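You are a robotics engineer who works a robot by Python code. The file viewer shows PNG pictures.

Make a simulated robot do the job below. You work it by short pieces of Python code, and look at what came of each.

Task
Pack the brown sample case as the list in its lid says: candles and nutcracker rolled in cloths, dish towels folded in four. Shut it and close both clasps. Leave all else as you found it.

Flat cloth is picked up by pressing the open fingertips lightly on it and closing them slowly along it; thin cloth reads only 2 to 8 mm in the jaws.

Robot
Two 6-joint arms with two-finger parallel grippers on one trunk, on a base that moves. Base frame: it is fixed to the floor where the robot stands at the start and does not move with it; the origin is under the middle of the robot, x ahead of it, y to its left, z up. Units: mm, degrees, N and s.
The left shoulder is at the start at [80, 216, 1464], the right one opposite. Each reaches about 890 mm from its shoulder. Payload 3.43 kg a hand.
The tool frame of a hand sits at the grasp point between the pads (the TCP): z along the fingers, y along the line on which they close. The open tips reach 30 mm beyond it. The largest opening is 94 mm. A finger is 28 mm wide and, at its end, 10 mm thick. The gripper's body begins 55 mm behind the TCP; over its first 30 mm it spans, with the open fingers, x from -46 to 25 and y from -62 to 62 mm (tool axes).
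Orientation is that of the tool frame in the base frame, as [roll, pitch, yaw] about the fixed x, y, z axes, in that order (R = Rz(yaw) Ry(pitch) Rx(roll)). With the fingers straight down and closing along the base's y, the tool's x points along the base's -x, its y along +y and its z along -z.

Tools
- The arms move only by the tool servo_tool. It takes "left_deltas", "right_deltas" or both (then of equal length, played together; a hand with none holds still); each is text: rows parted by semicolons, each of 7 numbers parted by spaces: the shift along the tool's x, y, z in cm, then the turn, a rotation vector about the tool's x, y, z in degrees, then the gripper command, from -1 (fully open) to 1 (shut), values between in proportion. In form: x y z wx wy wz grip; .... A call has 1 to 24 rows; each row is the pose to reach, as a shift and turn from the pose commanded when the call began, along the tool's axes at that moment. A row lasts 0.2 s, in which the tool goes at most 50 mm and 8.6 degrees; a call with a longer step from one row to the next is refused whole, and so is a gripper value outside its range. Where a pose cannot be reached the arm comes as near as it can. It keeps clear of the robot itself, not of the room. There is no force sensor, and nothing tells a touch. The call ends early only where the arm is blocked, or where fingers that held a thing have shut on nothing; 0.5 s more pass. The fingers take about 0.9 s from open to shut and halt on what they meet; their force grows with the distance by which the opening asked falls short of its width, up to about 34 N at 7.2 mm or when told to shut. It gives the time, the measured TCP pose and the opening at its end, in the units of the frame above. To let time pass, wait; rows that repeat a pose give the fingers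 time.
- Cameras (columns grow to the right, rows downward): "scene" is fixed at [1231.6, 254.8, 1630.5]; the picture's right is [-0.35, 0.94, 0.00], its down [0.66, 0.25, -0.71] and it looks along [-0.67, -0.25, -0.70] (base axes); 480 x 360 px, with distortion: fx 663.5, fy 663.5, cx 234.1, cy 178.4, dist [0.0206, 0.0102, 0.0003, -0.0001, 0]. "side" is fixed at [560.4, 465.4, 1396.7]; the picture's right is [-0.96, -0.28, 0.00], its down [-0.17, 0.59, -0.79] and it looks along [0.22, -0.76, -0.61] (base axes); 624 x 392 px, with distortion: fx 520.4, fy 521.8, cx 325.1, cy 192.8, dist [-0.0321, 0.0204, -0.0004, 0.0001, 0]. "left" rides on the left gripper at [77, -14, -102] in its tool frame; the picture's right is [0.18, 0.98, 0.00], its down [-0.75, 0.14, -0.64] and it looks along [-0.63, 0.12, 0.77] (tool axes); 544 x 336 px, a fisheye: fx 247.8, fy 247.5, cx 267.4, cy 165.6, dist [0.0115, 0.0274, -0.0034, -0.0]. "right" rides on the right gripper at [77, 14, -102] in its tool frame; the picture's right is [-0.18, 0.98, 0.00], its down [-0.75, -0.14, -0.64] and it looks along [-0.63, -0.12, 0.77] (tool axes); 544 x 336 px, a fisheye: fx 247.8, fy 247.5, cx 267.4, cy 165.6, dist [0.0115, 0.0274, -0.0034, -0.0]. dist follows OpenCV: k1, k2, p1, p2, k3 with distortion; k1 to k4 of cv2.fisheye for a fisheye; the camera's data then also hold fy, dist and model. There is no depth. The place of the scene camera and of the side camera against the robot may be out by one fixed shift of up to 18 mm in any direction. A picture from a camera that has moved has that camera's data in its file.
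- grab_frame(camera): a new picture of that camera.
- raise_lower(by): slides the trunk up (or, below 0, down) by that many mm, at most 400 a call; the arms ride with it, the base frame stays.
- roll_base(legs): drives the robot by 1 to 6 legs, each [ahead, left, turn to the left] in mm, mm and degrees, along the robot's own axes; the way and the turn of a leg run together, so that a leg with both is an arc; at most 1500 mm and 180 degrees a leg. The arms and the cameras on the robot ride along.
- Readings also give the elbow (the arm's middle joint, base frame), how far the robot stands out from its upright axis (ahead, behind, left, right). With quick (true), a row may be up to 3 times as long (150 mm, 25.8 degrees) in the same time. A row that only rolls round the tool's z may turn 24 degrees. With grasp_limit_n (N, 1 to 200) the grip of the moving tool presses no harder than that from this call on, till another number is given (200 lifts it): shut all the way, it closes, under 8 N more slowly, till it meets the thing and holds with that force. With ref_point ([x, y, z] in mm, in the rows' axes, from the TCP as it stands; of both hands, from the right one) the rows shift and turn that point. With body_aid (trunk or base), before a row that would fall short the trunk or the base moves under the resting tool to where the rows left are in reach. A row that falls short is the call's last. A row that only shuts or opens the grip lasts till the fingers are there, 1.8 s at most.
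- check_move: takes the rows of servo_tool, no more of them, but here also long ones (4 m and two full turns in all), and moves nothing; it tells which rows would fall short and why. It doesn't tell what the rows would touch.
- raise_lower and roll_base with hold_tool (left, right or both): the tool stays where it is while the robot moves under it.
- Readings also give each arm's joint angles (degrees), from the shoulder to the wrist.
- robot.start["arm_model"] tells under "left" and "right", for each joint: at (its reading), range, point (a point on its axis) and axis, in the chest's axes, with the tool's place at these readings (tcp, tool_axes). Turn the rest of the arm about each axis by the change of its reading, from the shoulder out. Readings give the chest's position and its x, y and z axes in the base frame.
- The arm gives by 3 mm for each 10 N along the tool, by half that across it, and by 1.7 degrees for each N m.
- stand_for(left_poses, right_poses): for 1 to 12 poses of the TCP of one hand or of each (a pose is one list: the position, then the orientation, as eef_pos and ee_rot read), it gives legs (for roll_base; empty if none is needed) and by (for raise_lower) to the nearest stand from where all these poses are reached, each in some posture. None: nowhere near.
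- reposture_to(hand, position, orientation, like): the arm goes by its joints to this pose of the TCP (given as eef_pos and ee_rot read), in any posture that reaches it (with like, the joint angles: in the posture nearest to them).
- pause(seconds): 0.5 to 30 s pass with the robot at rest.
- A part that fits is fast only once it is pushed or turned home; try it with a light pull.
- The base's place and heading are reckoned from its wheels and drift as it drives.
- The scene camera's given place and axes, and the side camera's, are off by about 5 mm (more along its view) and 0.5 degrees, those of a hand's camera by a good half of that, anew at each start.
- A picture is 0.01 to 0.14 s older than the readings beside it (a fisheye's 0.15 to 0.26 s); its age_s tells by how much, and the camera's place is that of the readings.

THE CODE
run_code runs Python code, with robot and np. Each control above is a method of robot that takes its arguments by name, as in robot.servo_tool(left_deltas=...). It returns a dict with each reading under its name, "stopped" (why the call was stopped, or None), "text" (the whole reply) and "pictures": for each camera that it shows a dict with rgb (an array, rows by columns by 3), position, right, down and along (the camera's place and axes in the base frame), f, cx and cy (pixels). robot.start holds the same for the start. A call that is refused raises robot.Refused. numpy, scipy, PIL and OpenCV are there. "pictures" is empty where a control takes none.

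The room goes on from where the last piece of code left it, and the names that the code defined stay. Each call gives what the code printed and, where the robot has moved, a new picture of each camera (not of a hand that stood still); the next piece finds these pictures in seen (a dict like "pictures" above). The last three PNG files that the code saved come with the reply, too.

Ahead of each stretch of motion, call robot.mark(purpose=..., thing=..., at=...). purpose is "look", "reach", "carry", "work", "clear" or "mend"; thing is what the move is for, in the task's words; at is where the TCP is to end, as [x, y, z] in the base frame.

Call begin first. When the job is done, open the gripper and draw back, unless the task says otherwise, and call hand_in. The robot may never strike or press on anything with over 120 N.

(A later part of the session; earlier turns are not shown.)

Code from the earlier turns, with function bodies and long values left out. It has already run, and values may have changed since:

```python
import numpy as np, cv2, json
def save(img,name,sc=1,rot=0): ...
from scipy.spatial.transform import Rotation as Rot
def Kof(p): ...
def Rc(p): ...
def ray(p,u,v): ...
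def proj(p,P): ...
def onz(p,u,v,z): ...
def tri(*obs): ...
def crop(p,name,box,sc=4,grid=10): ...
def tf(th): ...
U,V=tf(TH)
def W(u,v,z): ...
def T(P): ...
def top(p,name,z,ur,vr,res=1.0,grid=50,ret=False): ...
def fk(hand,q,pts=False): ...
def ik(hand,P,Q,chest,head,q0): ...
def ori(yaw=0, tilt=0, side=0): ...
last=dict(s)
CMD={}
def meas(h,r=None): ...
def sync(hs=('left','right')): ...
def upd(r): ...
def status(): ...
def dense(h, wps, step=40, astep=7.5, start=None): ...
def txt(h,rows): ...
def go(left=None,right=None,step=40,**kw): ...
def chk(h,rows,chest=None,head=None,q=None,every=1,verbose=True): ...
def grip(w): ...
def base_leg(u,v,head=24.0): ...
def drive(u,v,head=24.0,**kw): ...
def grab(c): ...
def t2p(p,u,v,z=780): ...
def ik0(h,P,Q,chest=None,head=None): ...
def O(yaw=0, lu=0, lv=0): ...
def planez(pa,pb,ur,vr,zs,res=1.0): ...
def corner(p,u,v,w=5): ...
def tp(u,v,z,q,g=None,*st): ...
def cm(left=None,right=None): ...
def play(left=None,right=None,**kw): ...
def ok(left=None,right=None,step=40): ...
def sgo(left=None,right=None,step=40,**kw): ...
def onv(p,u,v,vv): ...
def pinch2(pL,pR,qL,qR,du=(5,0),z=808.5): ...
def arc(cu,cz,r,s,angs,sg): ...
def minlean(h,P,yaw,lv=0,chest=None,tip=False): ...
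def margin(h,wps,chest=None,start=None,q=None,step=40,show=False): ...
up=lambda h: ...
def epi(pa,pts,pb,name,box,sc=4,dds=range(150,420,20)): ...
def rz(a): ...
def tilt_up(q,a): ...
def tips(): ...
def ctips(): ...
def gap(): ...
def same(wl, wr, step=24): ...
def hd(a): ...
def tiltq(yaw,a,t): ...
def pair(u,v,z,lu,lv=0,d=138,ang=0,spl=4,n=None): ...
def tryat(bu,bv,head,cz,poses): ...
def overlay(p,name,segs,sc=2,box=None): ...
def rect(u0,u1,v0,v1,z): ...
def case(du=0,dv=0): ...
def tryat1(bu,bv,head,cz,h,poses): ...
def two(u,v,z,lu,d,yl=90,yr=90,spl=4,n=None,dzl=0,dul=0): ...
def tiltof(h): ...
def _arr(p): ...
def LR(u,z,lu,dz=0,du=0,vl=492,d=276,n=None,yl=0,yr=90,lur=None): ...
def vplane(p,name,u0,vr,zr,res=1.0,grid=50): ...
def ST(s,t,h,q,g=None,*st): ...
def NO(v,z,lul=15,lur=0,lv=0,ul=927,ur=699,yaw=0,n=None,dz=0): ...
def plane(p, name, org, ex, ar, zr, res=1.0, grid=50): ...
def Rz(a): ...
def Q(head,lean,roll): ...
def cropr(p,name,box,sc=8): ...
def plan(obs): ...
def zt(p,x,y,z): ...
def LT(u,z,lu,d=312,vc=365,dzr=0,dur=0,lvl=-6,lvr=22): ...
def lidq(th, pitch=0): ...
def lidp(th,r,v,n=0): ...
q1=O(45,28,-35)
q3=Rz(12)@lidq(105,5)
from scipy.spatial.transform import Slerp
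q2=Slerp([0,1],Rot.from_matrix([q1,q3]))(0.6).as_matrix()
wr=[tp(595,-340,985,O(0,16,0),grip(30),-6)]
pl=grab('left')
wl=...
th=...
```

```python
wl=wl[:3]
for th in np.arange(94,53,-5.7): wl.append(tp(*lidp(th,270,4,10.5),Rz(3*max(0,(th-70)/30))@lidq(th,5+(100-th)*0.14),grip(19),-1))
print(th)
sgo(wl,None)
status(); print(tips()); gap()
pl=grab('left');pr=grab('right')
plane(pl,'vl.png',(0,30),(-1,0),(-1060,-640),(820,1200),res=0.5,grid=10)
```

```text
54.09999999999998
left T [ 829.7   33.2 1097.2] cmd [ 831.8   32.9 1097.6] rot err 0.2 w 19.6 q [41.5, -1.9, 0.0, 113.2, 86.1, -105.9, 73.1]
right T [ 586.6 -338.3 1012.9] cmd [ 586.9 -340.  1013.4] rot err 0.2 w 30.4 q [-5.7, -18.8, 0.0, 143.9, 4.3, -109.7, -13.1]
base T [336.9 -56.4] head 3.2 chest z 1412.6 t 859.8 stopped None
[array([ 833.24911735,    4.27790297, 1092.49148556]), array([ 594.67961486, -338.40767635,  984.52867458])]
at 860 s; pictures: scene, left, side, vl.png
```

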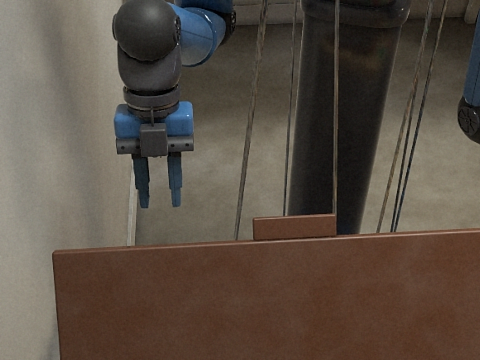

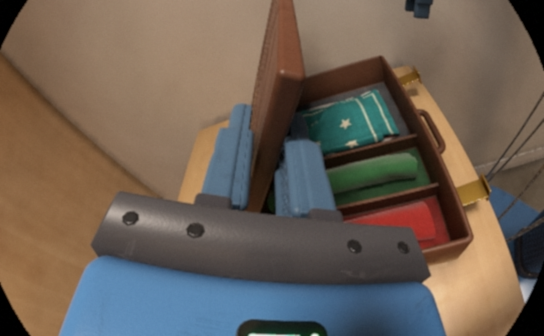

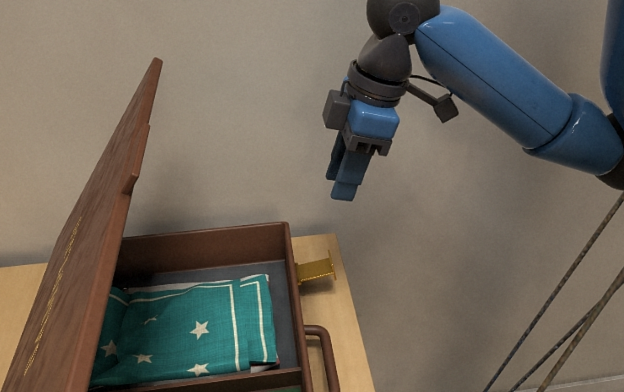

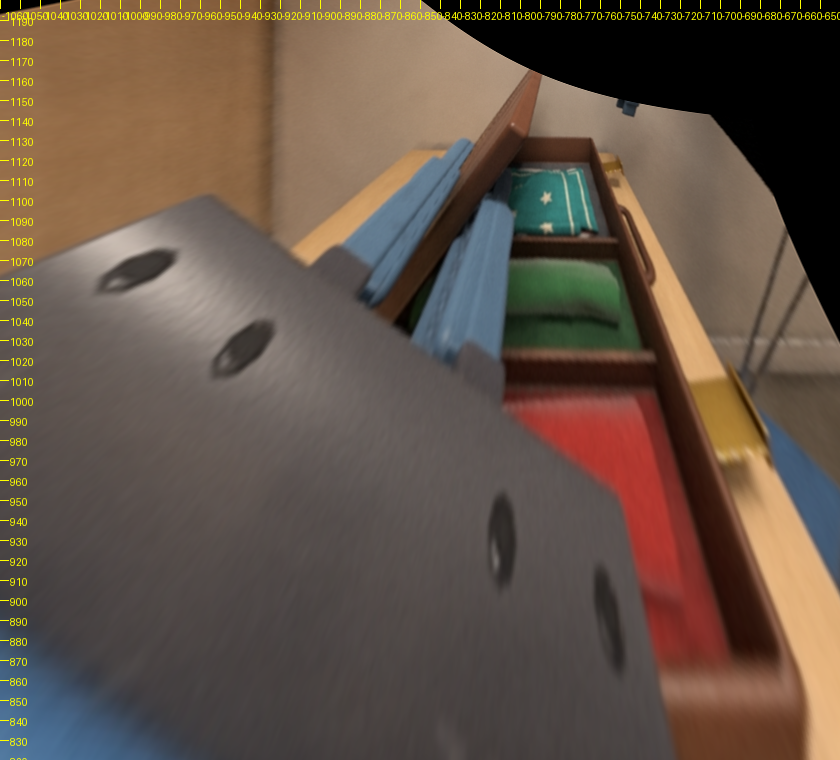

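```python
r=drive(240,-60,22,hold_tool='left')
status(); print(tips())
pl=grab('left');pr=grab('right')
print(last['stands out'])
```

```text
left T [ 828.7   36.3 1097.3] cmd [ 828.7   36.3 1097.3] rot err 0.0 w 19.8 q [11.8, 20.8, 0.0, 83.6, 81.6, -94.8, 67.3]
right T [ 567.7 -245.6 1012.8] cmd [ 567.7 -245.6 1012.8] rot err 0.0 w 30.4 q [-5.8, -18.8, 0.0, 143.9, 4.2, -109.7, -13.1]
base T [241.5 -57.5] head 22.2 chest z 1412.6 t 862.9 stopped None
[array([ 832.39212544,    7.39898238, 1092.52018047]), array([ 575.32989382, -243.04607865,  984.42867458])]
[630.0, 390.0, 380.0, 330.0]
at 863 s; pictures: scene, right, side
```

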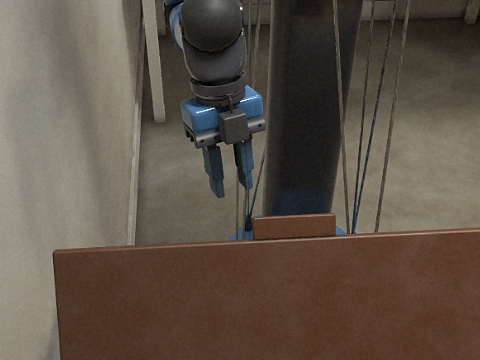

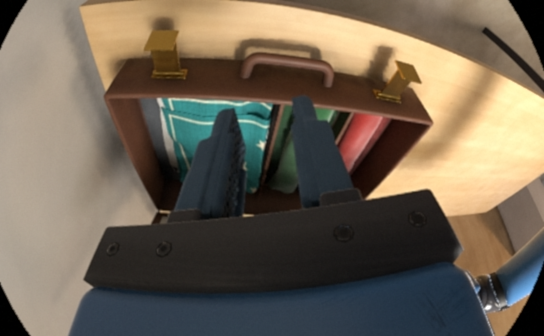

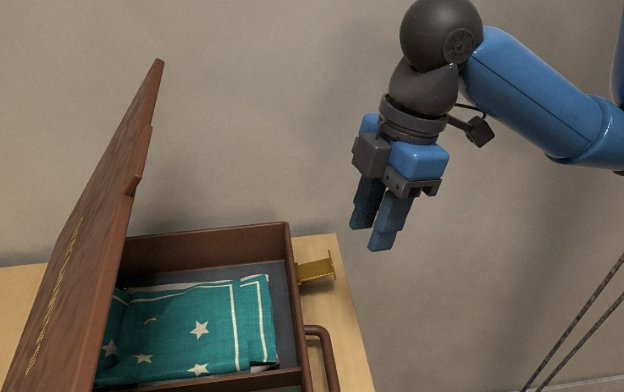

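```python
wl=[]
for th in np.linspace(49,7,9): wl.append(tp(*lidp(th,270,7,10.5),lidq(th,11),grip(19),-1))
sgo(wl,None)
status(); print(tips()); gap()
pl=grab('left');pr=grab('right');ps=grab('side')
plane(pr,'vr.png',(645,0),(0,-1),(-60,460),(780,980),res=0.5,grid=20)
```

```text
left T [712.9  35.9 910.6] cmd [712.7  36.  912. ] rot err 0.2 w 19.8 q [15.5, 4.5, 0.0, 66.4, 88.0, -92.1, -12.5]
right T [ 568.3 -245.6 1012.6] cmd [ 567.7 -245.6 1012.8] rot err 0.1 w 30.4 q [-5.7, -18.8, 0.0, 143.9, 4.3, -109.7, -13.1]
base T [241.7 -57.5] head 22.2 chest z 1412.6 t 865.2 stopped None
[array([718.55029325,   6.9675374 , 909.93529438]), array([ 576.00453772, -243.02942707,  984.22867458])]
at 865 s; pictures: scene, left, side, vr.png
```

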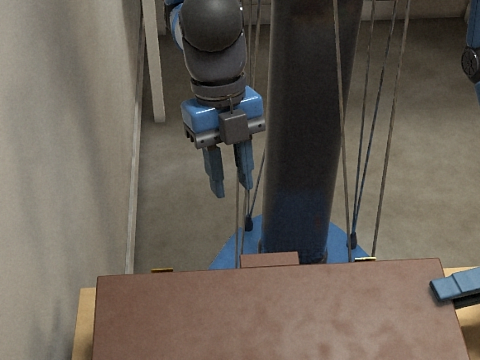

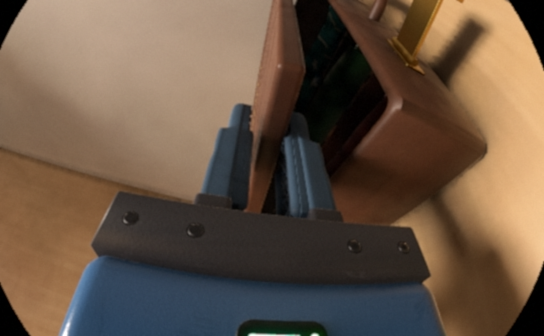

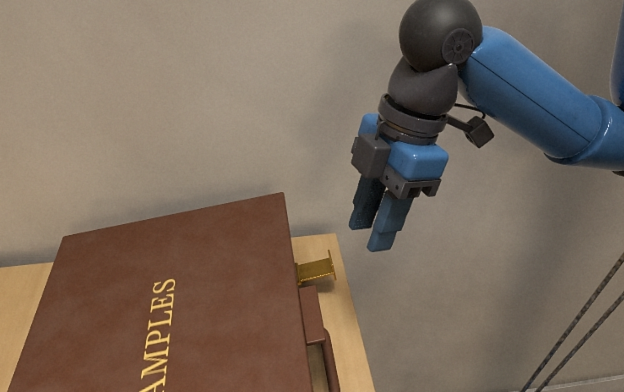

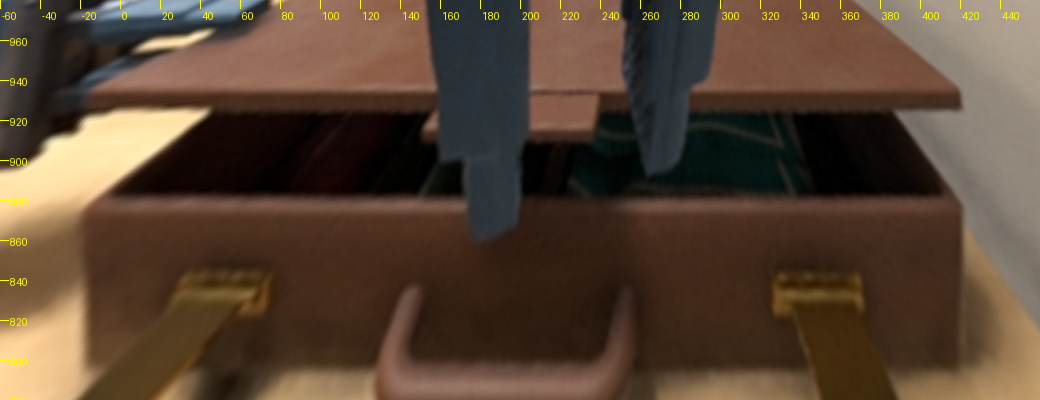

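```python
crop(pl,'cl.png',(190,60,350,220),sc=5)
crop(pr,'cr.png',(130,20,210,90),sc=10)
crop(ps,'cs.png',(285,235,350,300),sc=12)
```

```text
at 865 s; pictures: cl.png, cr.png, cs.png
```

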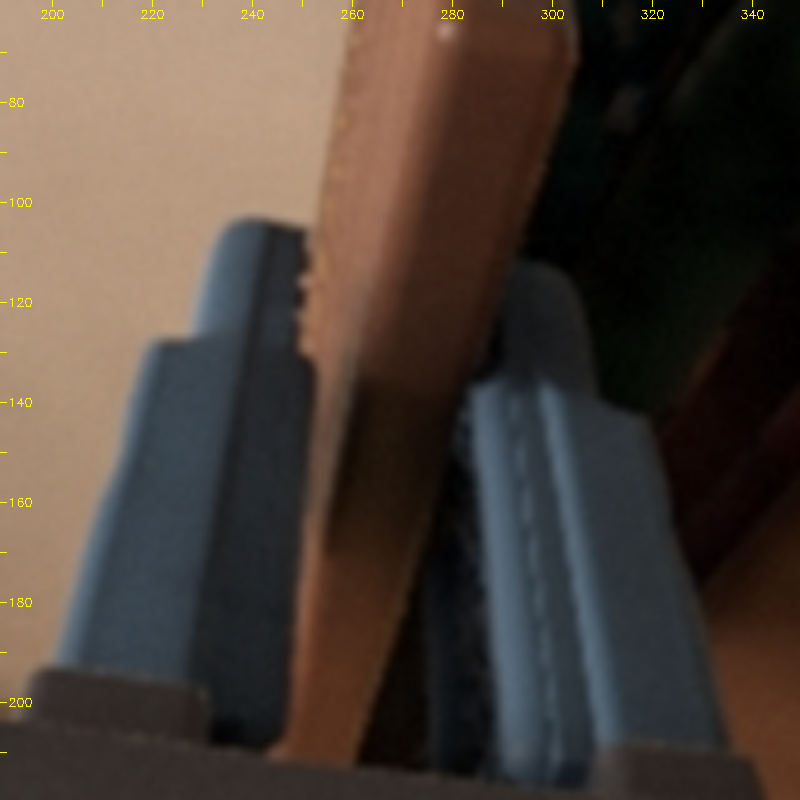

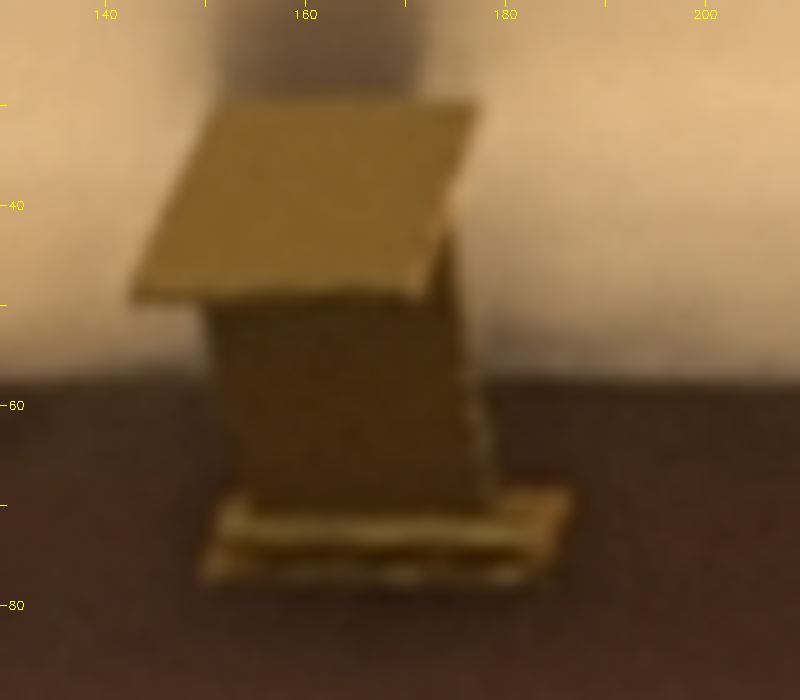

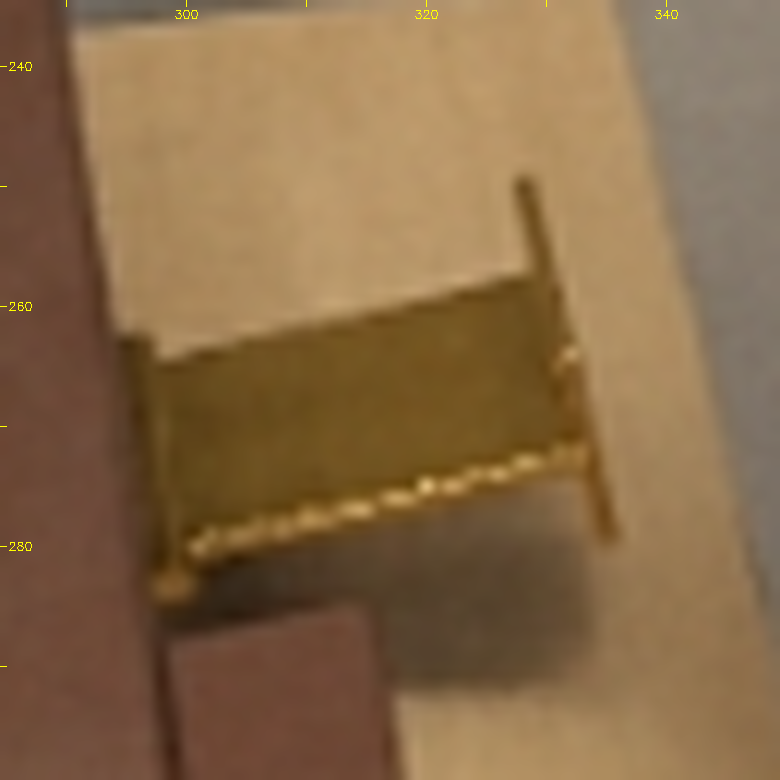

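```python
q=lidq(3,11)
wl=[tp(717,15,897,q,grip(19),-2),tp(716,17,893,q,grip(19),-1),tp(714,27,893,q,grip(19),-2),tp(710,42,893,q,grip(19),-2),tp(700,70,900,q,grip(19),-2)]
wr=[tp(705,-185,945,O(0,4,0),1.0,-9)]
sgo(wl,wr)
status(); print(tips())
pl=grab('left');pr=grab('right');ps=grab('side'); pK1=pl; pK1r=pr
```

```text
left T [695.   99.1 899.5] cmd [694.4  99.  900.3] rot err 0.2 w 19.3 q [26.1, 6.4, 0.0, 61.1, 84.5, -102.0, -20.1]
right T [ 703.3 -184.9  973.9] cmd [ 702.9 -185.   974.4] rot err 0.2 w 0.0 q [-15.7, 8.0, 0.0, 110.6, -0.9, -114.6, 13.4]
base T [241.6 -57.4] head 22.2 chest z 1412.6 t 867.6 stopped None
[array([700.60639209,  70.13020397, 899.29433506]), array([ 705.3896939 , -184.89090973,  944.47554172])]
at 868 s; pictures: scene, right, left, side
```

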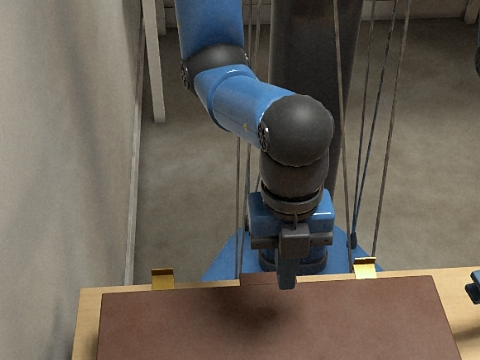

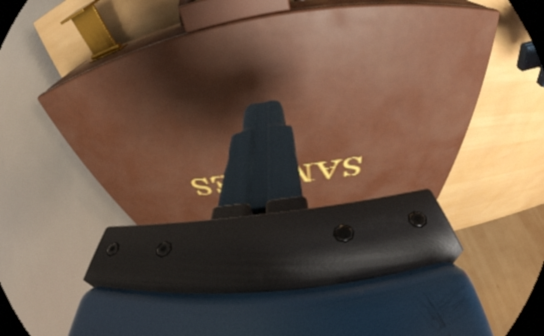

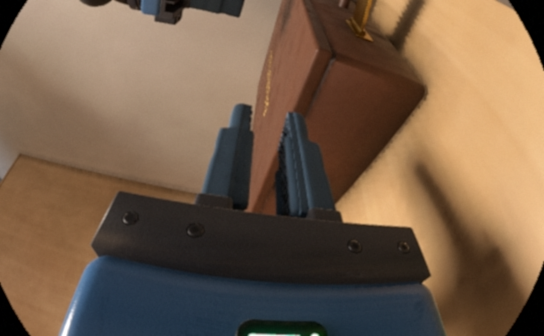

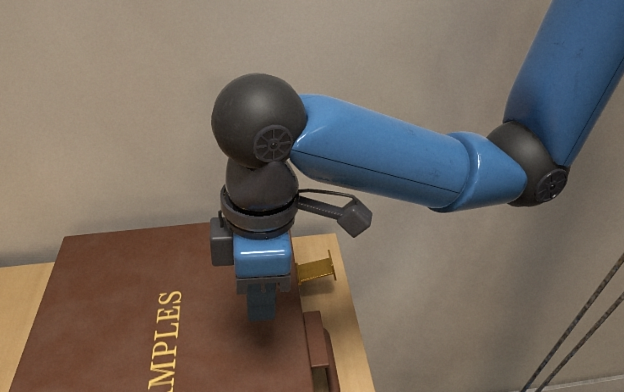

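```python
robot.mark(purpose='reach',thing='left clasp',at=[float(x) for x in W(562,-30,915)])
wl=[tp(650,70,915,O(-35,12,-50),1.0),tp(565,-30,885,O(-90,10,-8),1.0)]
wr=[tp(705,-185,890,O(0,2,0),1.0,-4),tp(705,-185,877,O(0,2,0),1.0,-4)]
sgo(wl,wr)
status(); print(tips()); gap()
pl=grab('left');pr=grab('right');ps=grab('side'); pK2=pl
plane(pl,'vl.png',(0,-23),(-1,0),(-720,-520),(760,920),res=0.2,grid=10)
```

```text
left T [560.9 -26.1 914. ] cmd [559.9 -25.9 913.8] rot err 0.3 w 0.0 q [-36.0, -16.4, 0.0, 123.8, 0.0, -94.5, -52.8]
right T [ 704.2 -185.6  907.9] cmd [ 704.  -185.   906.5] rot err 0.3 w 0.0 q [-15.3, 6.3, 0.0, 100.5, -0.3, -104.6, 13.4]
base T [241.6 -57.5] head 22.2 chest z 1412.6 t 871.6 stopped None
[array([566.05864712, -30.10253461, 885.23710048]), array([ 705.336422  , -185.46586083,  878.42192356])]
at 872 s; pictures: scene, right, left, side, vl.png
```

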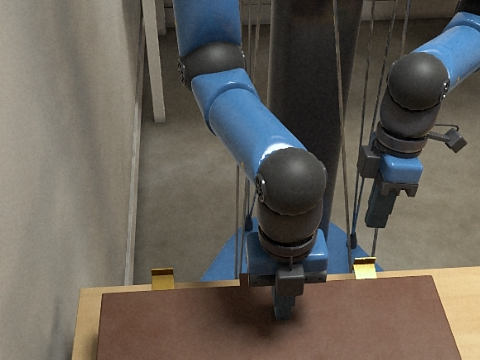

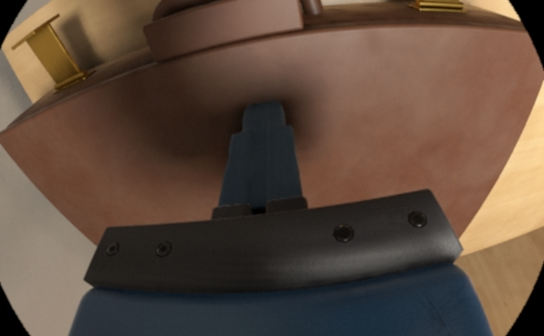

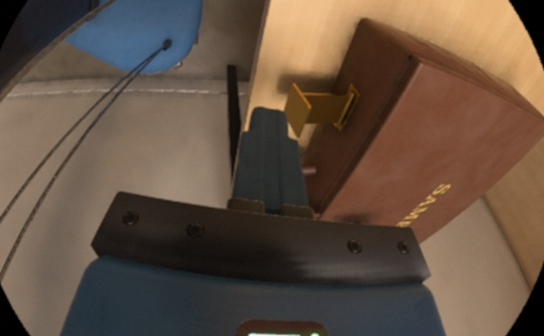

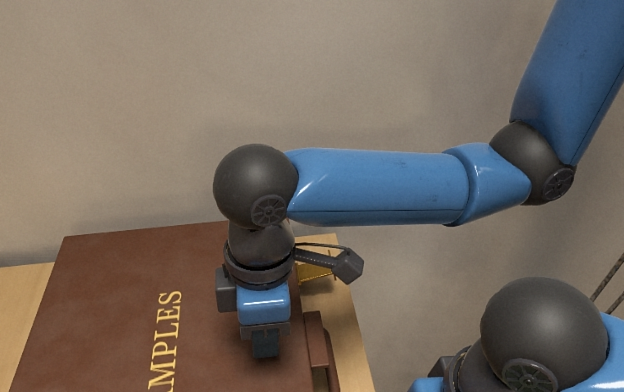

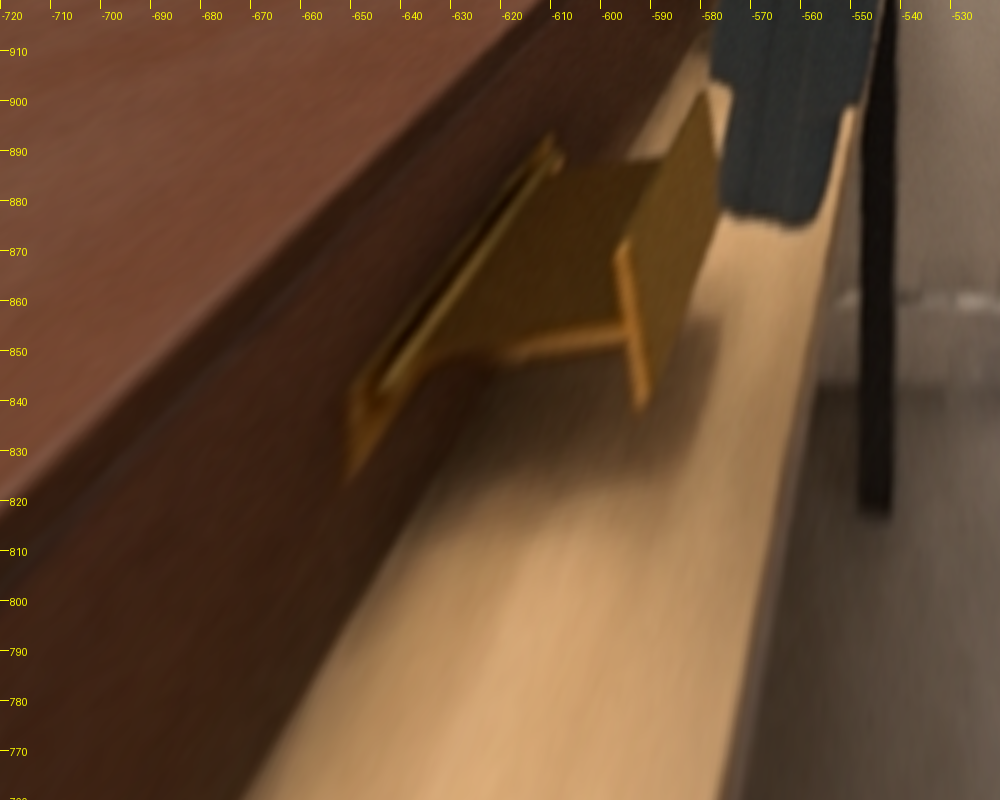

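```python
crop(pK2,'cl.png',(270,70,380,150),sc=9)
crop(pr,'cr.png',(0,0,110,100),sc=8)
crop(pK1r,'cr1.png',(40,0,150,70),sc=8)
print(T(pK2['position']))
```

```text
[ 530.6011554    64.23880361 1000.3       ]
at 872 s; pictures: cl.png, cr.png, cr1.png
```

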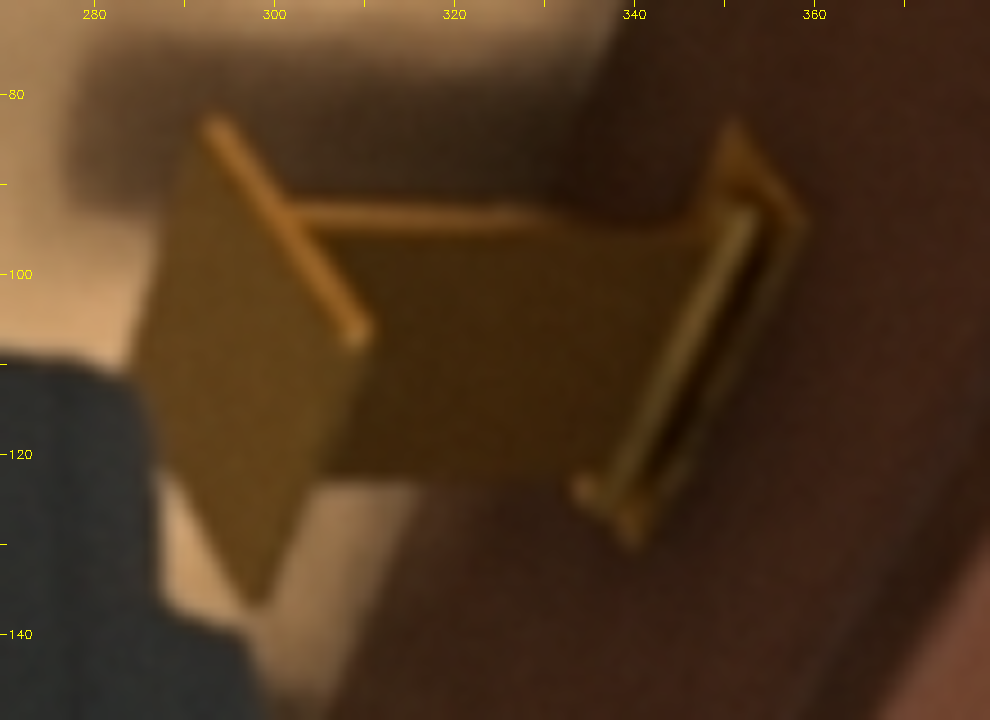

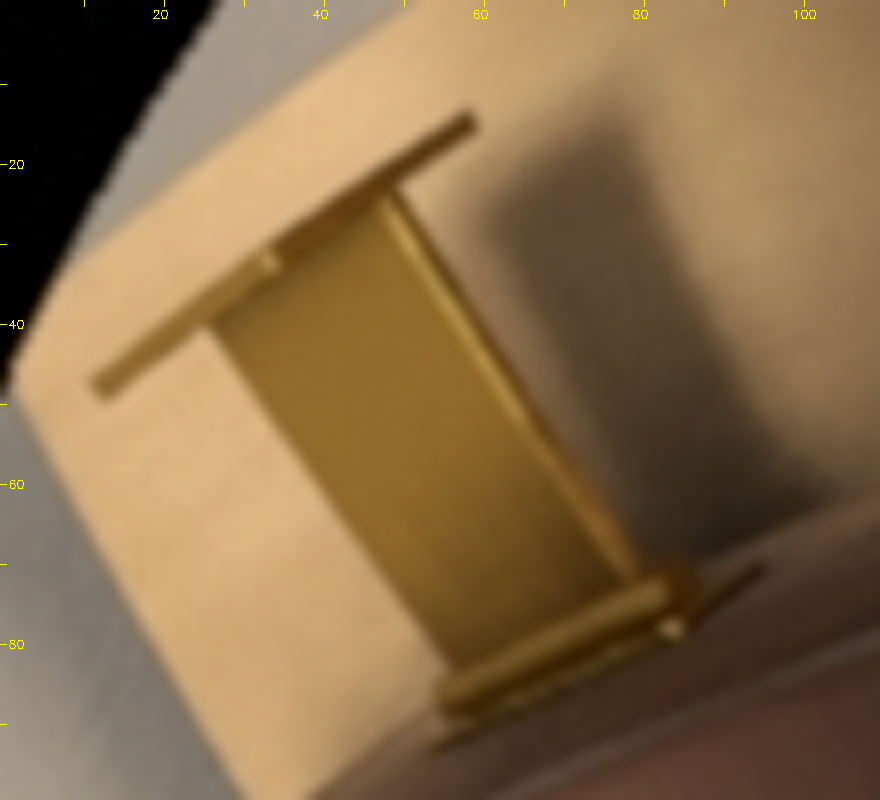

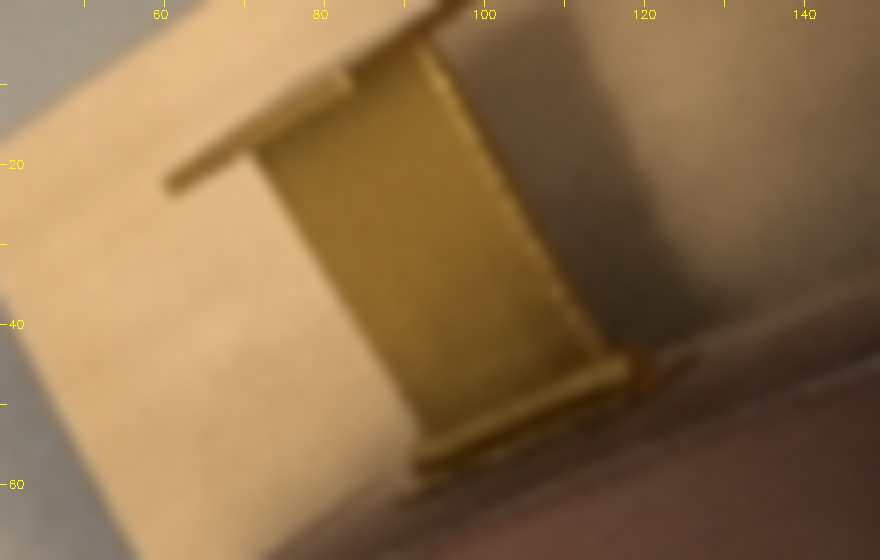

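```python
for nm,a,b in [('cap top, left end',(33,32),(82.5,9.5)),('cap top, right end',(12,48),(61,23)),('hinge left',(83.5,73),(119,46.5)),('hinge right',(55.5,87),(92,56.5)),('junction left',(47,23.5),(92.5,4.5))]:
    X,e=tri((pr,*a),(pK1r,*b)); print(nm,T(X).round(1),e)
def onv(p,x,y,v):
    d=ray(p,x,y); c=T(p['position']); dT=np.array([d@U,d@V,d[2]]); return (c+dT*(v-c[1])/dT[1]).round(1)
for v in (-23,-26,-29,-32):
    a=onv(pK2,309.3,106.5,v); 
    b=T(np.r_[onz(pK2,298,136,a[2])[:2],a[2]]).round(1)
    print(v,'cap top',a,b,'cap low',onv(pK2,293.5,83.5,v),'junc',onv(pK2,301,93,v),'hinge',onv(pK2,351,93,v+2),'plate',onv(pK2,358.5,94,v+3))
```

```text
cap top, left end [ 598.  -324.   867.8] [[-0.2, -0.8], [0.1, 0.6]]
cap top, right end [ 598.1 -353.4  867.6] [[-0.1, -0.3], [0.0, 0.2]]
hinge left [ 644.8 -320.2  843.4] [[0.2, 0.5], [-0.2, -0.4]]
hinge right [ 643.4 -354.2  846.5] [[-0.4, -0.6], [0.3, 0.5]]
junction left [ 596.8 -321.3  854.7] [[-0.1, -0.4], [0.0, 0.3]]
-23 cap top [595.7 -23.  870. ] [595.1 -50.2 870. ] cap low [591.5 -23.  840.2] junc [594.1 -23.  853.3] hinge [638.8 -21.  846.7] plate [645.  -20.  848.2]
-26 cap top [598.  -26.  865.5] [597.3 -54.1 865.5] cap low [593.6 -26.  834.7] junc [596.3 -26.  848.2] hinge [642.6 -24.  841.3] plate [649.1 -23.  842.8]
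-29 cap top [600.2 -29.  861. ] [599.6 -58.1 861. ] cap low [595.7 -29.  829.2] junc [598.5 -29.  843.2] hinge [646.4 -27.  835.9] plate [653.1 -26.  837.3]
-32 cap top [602.4 -32.  856.5] [601.8 -62.  856.5] cap low [597.8 -32.  823.6] junc [600.7 -32.  838.1] hinge [650.2 -30.  830.5] plate [657.2 -29.  831.9]
at 872 s; pictures: none, as the robot has not moved
```

```python
KU,KZ=647.,836.
def kp(phi,lu,v,yaw,lv,back=0,l=13,g=1.0,n=None):
    a=np.radians(phi+16); E=np.array([KU-50*np.sin(a),KZ+50*np.cos(a)]); t=np.radians(lu)
    p=E-(10+back)*np.array([np.cos(t),np.sin(t)])+l*np.array([np.sin(t),-np.cos(t)])
    return tp(p[0],v,p[1],O(yaw,lu,lv),g,*(() if n is None else (-n,)))
wl=[tp(565,-42,845,O(-90,25,-16),1.0,-3),kp(81,38,-48,-90,-22,back=8,l=-2,n=3),kp(81,38,-50,-90,-22,back=5,l=14,n=2)]
wr=[tp(705,-185,871,O(0,2,0),1.0,-4)]
test=wl+[kp(ph,38-(81-ph)*0.18,-50,-90,-22,n=1) for ph in (70,55,40,25,10,0)]
print(ok(test,wr))
```

```text
True
at 872 s; pictures: scene, side
```

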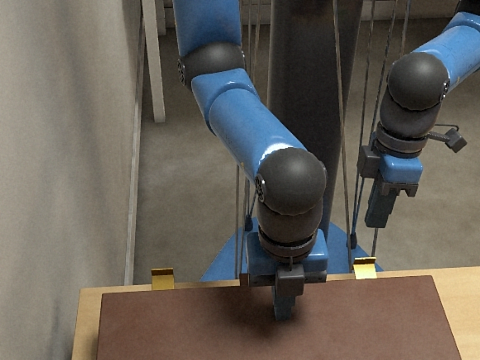

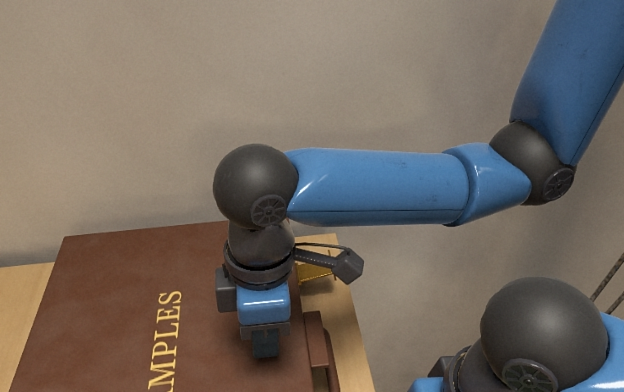

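```python
robot.mark(purpose='work',thing='left clasp, close it',at=[float(x) for x in W(620,-38,893)])
wl2=wl+[kp(ph,38-(81-ph)*0.18,-50,-90,-22,n=1) for ph in (78,68,56,44,32,20)]
sgo(wl2,wr)
status(); print(tips()); gap()
pl=grab('left');pr=grab('right')
plane(pl,'vl.png',(0,-29),(-1,0),(-700,-540),(790,930),res=0.18,grid=10)
```

```text
left T [602.9 -39.3 884.2] cmd [602.2 -38.9 884.7] rot err 0.4 w 0.0 q [-30.1, -21.5, 0.0, 116.6, 6.1, -61.4, -65.0]
right T [ 704.3 -185.5  907.8] cmd [ 704.  -185.   900.5] rot err 0.1 w 0.0 q [-15.3, 6.5, 0.0, 100.1, -0.4, -104.7, 13.3]
base T [241.6 -57.5] head 22.2 chest z 1412.6 t 875.4 stopped None
[array([615.40534401, -50.32629469, 859.83387956]), array([ 705.4170045 , -185.46666698,  878.31985728])]
at 875 s; pictures: scene, left, side, vl.png
```

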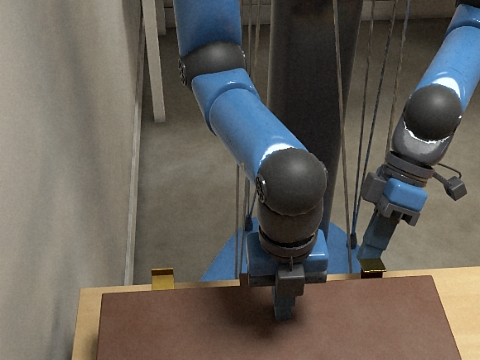

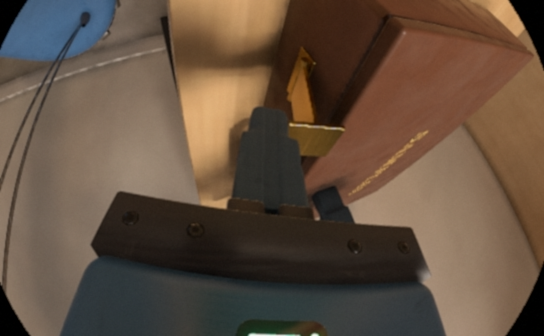

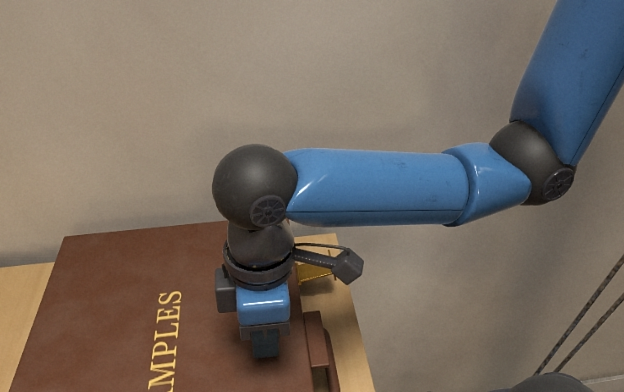

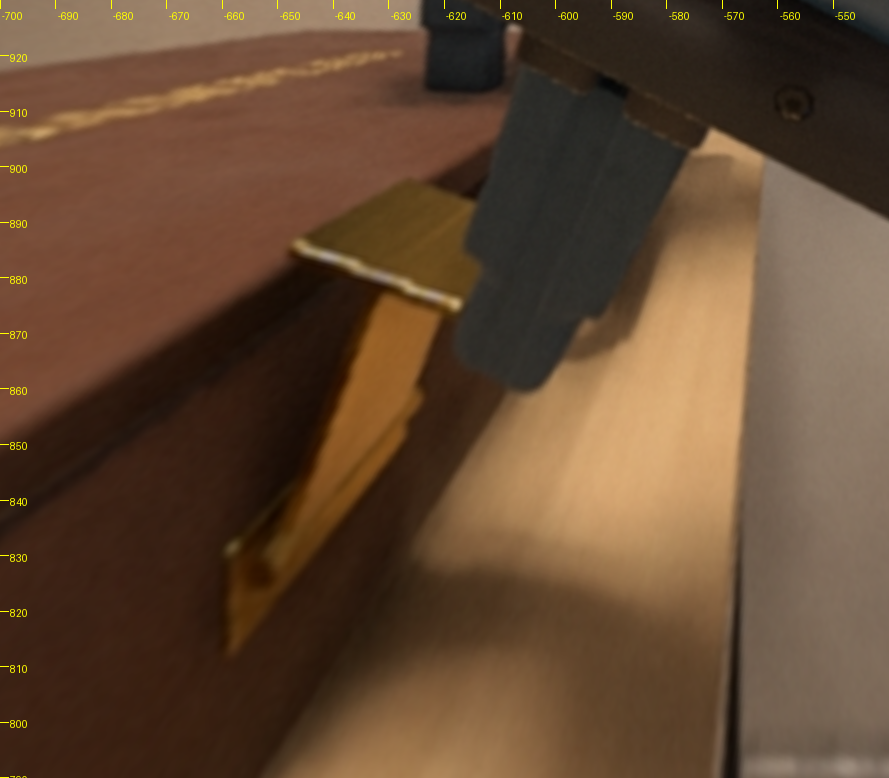

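```python
sgo([kp(ph,38-(81-ph)*0.18,-50,-90,-22,n=1) for ph in (13,7,2,-2)]+[(None,None,1.0,-1)],None)
status(); print(tips()); gap()
pl=grab('left');pr=grab('right')
plane(pl,'vl.png',(0,-29),(-1,0),(-700,-540),(790,930),res=0.18,grid=10)
```

```text
left T [618.4 -39.  892.7] cmd [620.1 -38.9 893.8] rot err 0.3 w 0.0 q [-26.4, -17.5, 0.0, 116.2, 9.9, -69.1, -67.4]
right T [ 704.2 -185.6  907.9] cmd [ 704.  -185.   900.5] rot err 0.2 w 0.0 q [-15.3, 6.5, 0.0, 100.0, -0.4, -104.5, 13.3]
base T [241.5 -57.5] head 22.2 chest z 1412.6 t 876.5 stopped None
[array([628.98702329, -50.06686431, 867.48722728]), array([ 705.33642717, -185.51734786,  878.42178886])]
at 877 s; pictures: scene, left, side, vl.png
```

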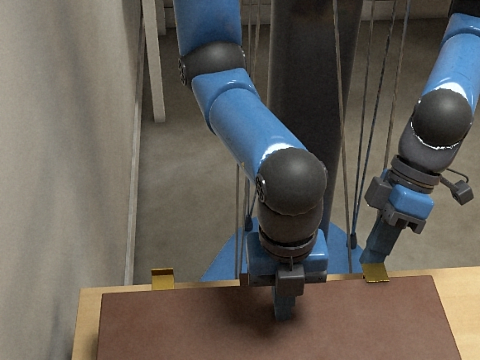

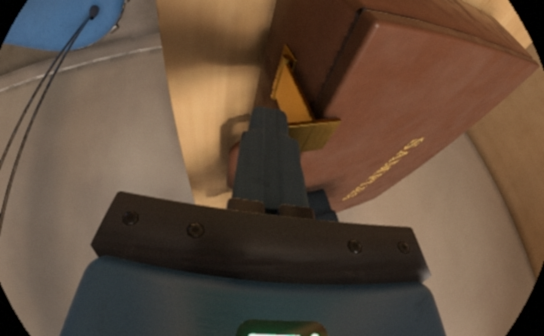

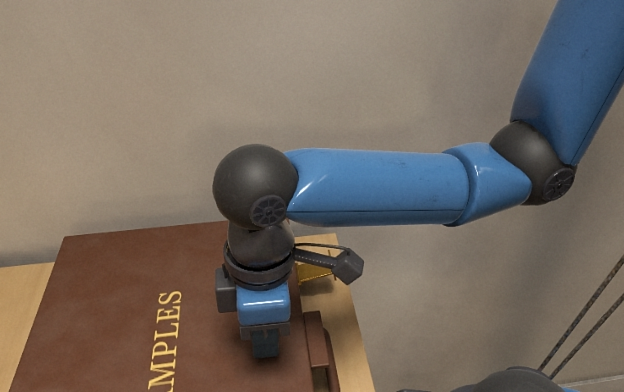

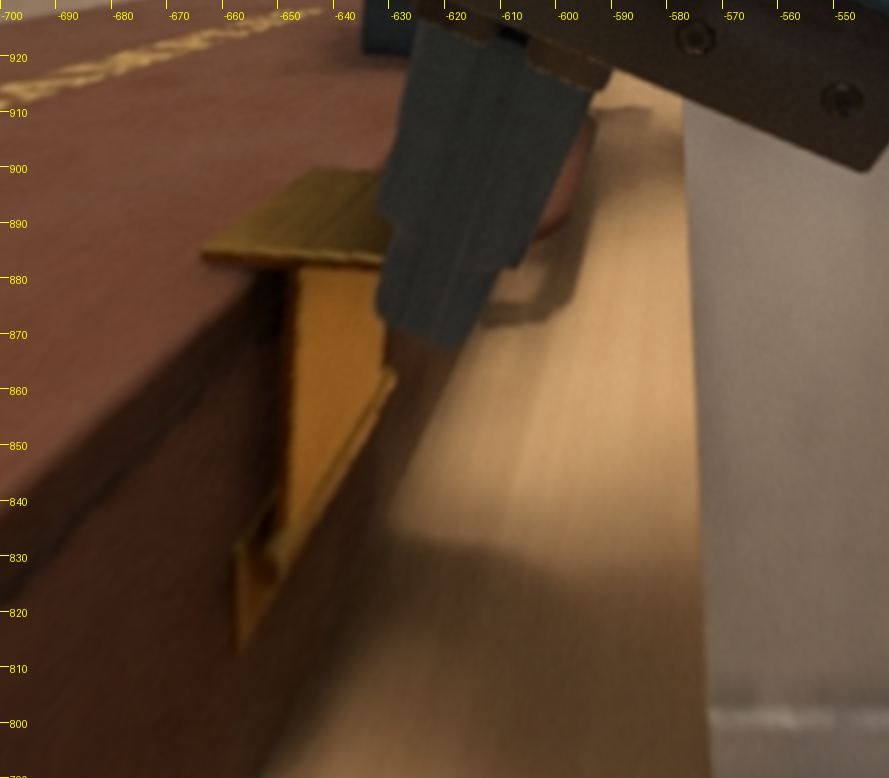

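```python
def nudge(h,du=0,dv=0,dz=0,n=2): return (CMD[h][0]+du*U+dv*V+np.array([0,0,dz]),CMD[h][1],None,-n)
sgo([nudge('left',5,0,0,2),(None,None,1.0,-1)],None)
status(); print(tips()); gap()
pl=grab('left');pr=grab('right')
plane(pl,'vl.png',(0,-29),(-1,0),(-700,-540),(790,930),res=0.18,grid=10)
```

```text
left T [621.4 -39.  893.7] cmd [625.1 -38.9 893.8] rot err 0.3 w 0.0 q [-26.0, -17.0, 0.0, 116.0, 10.1, -69.5, -67.8]
right T [ 704.1 -185.5  907.9] cmd [ 704.  -185.   900.5] rot err 0.3 w 0.0 q [-15.3, 6.5, 0.0, 100.0, -0.4, -104.4, 13.3]
base T [241.5 -57.5] head 22.2 chest z 1412.6 t 877.2 stopped None
[array([631.94168   , -50.0687987 , 868.48722728]), array([ 705.29652006, -185.47667419,  878.42381024])]
at 877 s; pictures: scene, side, vl.png
```

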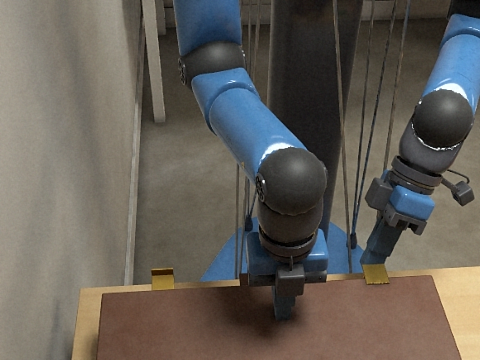

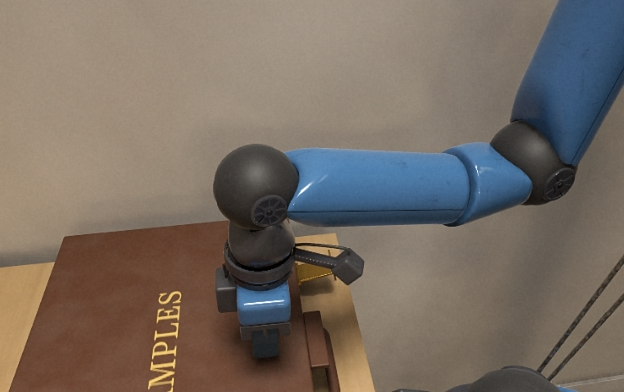

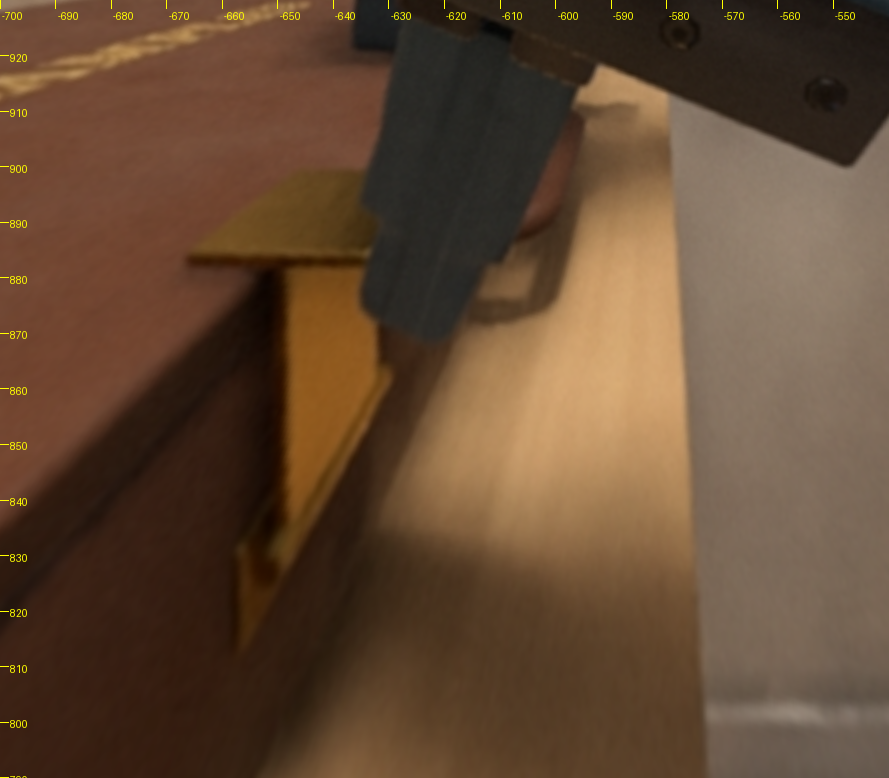

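```python
sgo([nudge('left',2.5,0,0,1),(None,None,1.0,-1)],None)
print(tips()[0])
robot.mark(purpose='clear',thing='left clasp',at=[float(x) for x in W(600,-39,905)])
sgo([nudge('left',-26,0,10,2)],None)
status(); print(tips())
pl=grab('left');pr=grab('right')
plane(pl,'vl.png',(0,-29),(-1,0),(-700,-540),(790,930),res=0.18,grid=10)
```

```text
[632.22658676 -50.06659872 868.62768907]
left T [602.5 -39.7 904. ] cmd [601.6 -38.9 903.8] rot err 0.1 w 0.0 q [-28.6, -19.9, 0.0, 120.0, 8.4, -69.7, -64.7]
right T [ 704.3 -185.5  907.9] cmd [ 704.  -185.   900.5] rot err 0.1 w 0.0 q [-15.3, 6.5, 0.0, 100.1, -0.4, -104.6, 13.3]
base T [241.7 -57.5] head 22.2 chest z 1412.6 t 878.6 stopped None
[array([613.32329298, -50.7340932 , 878.85158594]), array([ 705.4170045 , -185.46666698,  878.41985728])]
at 879 s; pictures: scene, left, side, vl.png
```

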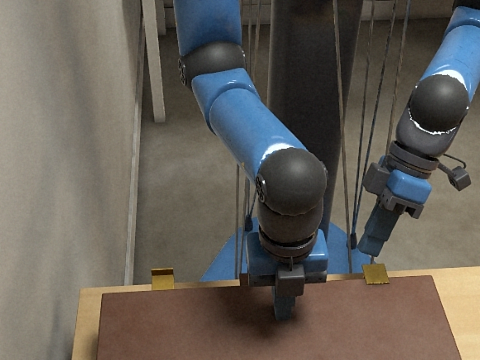

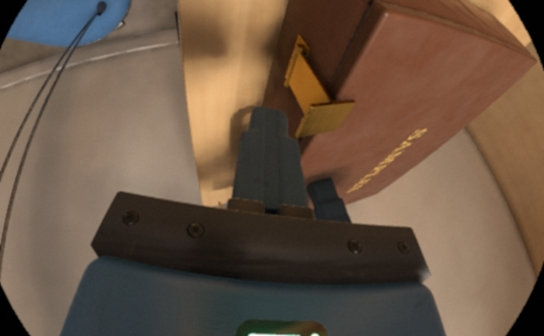

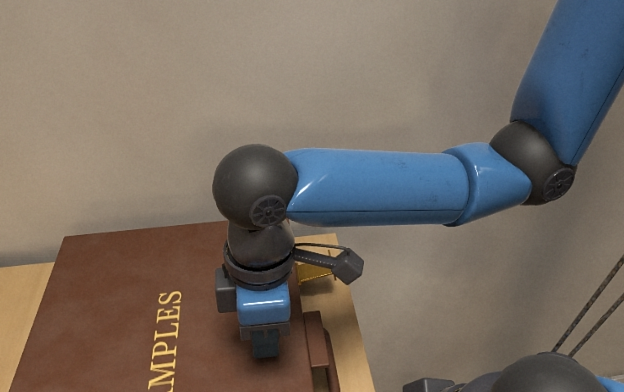

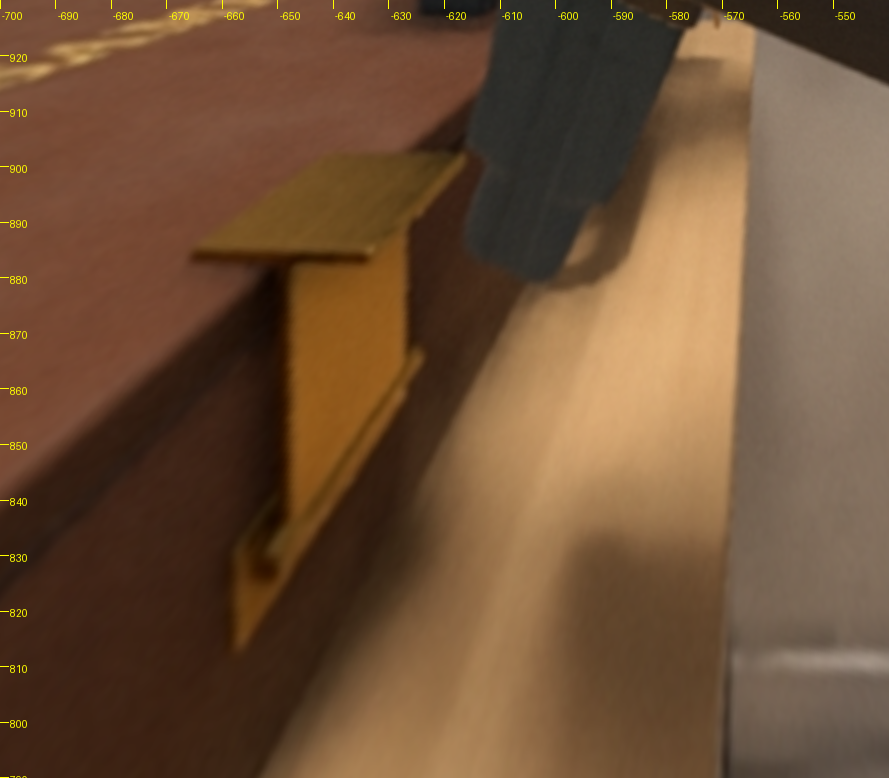

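```python
robot.mark(purpose='reach',thing='right clasp',at=[float(x) for x in W(555,-342,900)])
wr=[tp(700,-195,910,O(0,3,0),1.0,-2),tp(625,-300,925,O(45,12,-8),1.0,-7),tp(567,-350,872,O(90,20,-15),1.0,-7)]
wl=[tp(612,-52,915,O(-90,18,-20),1.0,-2),tp(665,-105,925,O(-90,8,-14),1.0,-7),tp(705,-190,892,O(-90,2,-10),1.0,-5),tp(705,-190,872,O(-90,2,-10),1.0,-3)]
arc=[kp(81,38,-354,90,-20,back=8,l=-2,n=3),kp(81,38,-355,90,-20,back=5,l=14,n=2)]+[kp(ph,38-(81-ph)*0.18,-355,90,-20,n=1) for ph in (78,56,32,0)]
if ok(wl,wr+arc):
    go(wl,wr)
    status(); print(tips())
    pl=grab('left');pr=grab('right')
    plane(pr,'vr.png',(0,-365),(1,0),(540,700),(790,930),res=0.18,grid=10)
```

```text
left T [ 705.  -185.8  909.7] cmd [ 704.  -184.9  901. ] rot err 0.4 w 0.0 q [-37.7, 20.1, 0.0, 81.2, 6.2, -93.0, -49.5]
right T [ 557.6 -343.3  899.2] cmd [ 557.3 -342.4  898.8] rot err 0.1 w 0.0 q [2.7, -29.0, 0.0, 126.9, -13.7, -77.3, -91.3]
base T [241.6 -57.4] head 22.2 chest z 1412.6 t 883.1 stopped None
[array([ 706.19278041, -190.97593098,  880.6826317 ]), array([ 567.35252438, -350.87845988,  872.42410831])]
at 883 s; pictures: scene, right, left, side, vr.png
```

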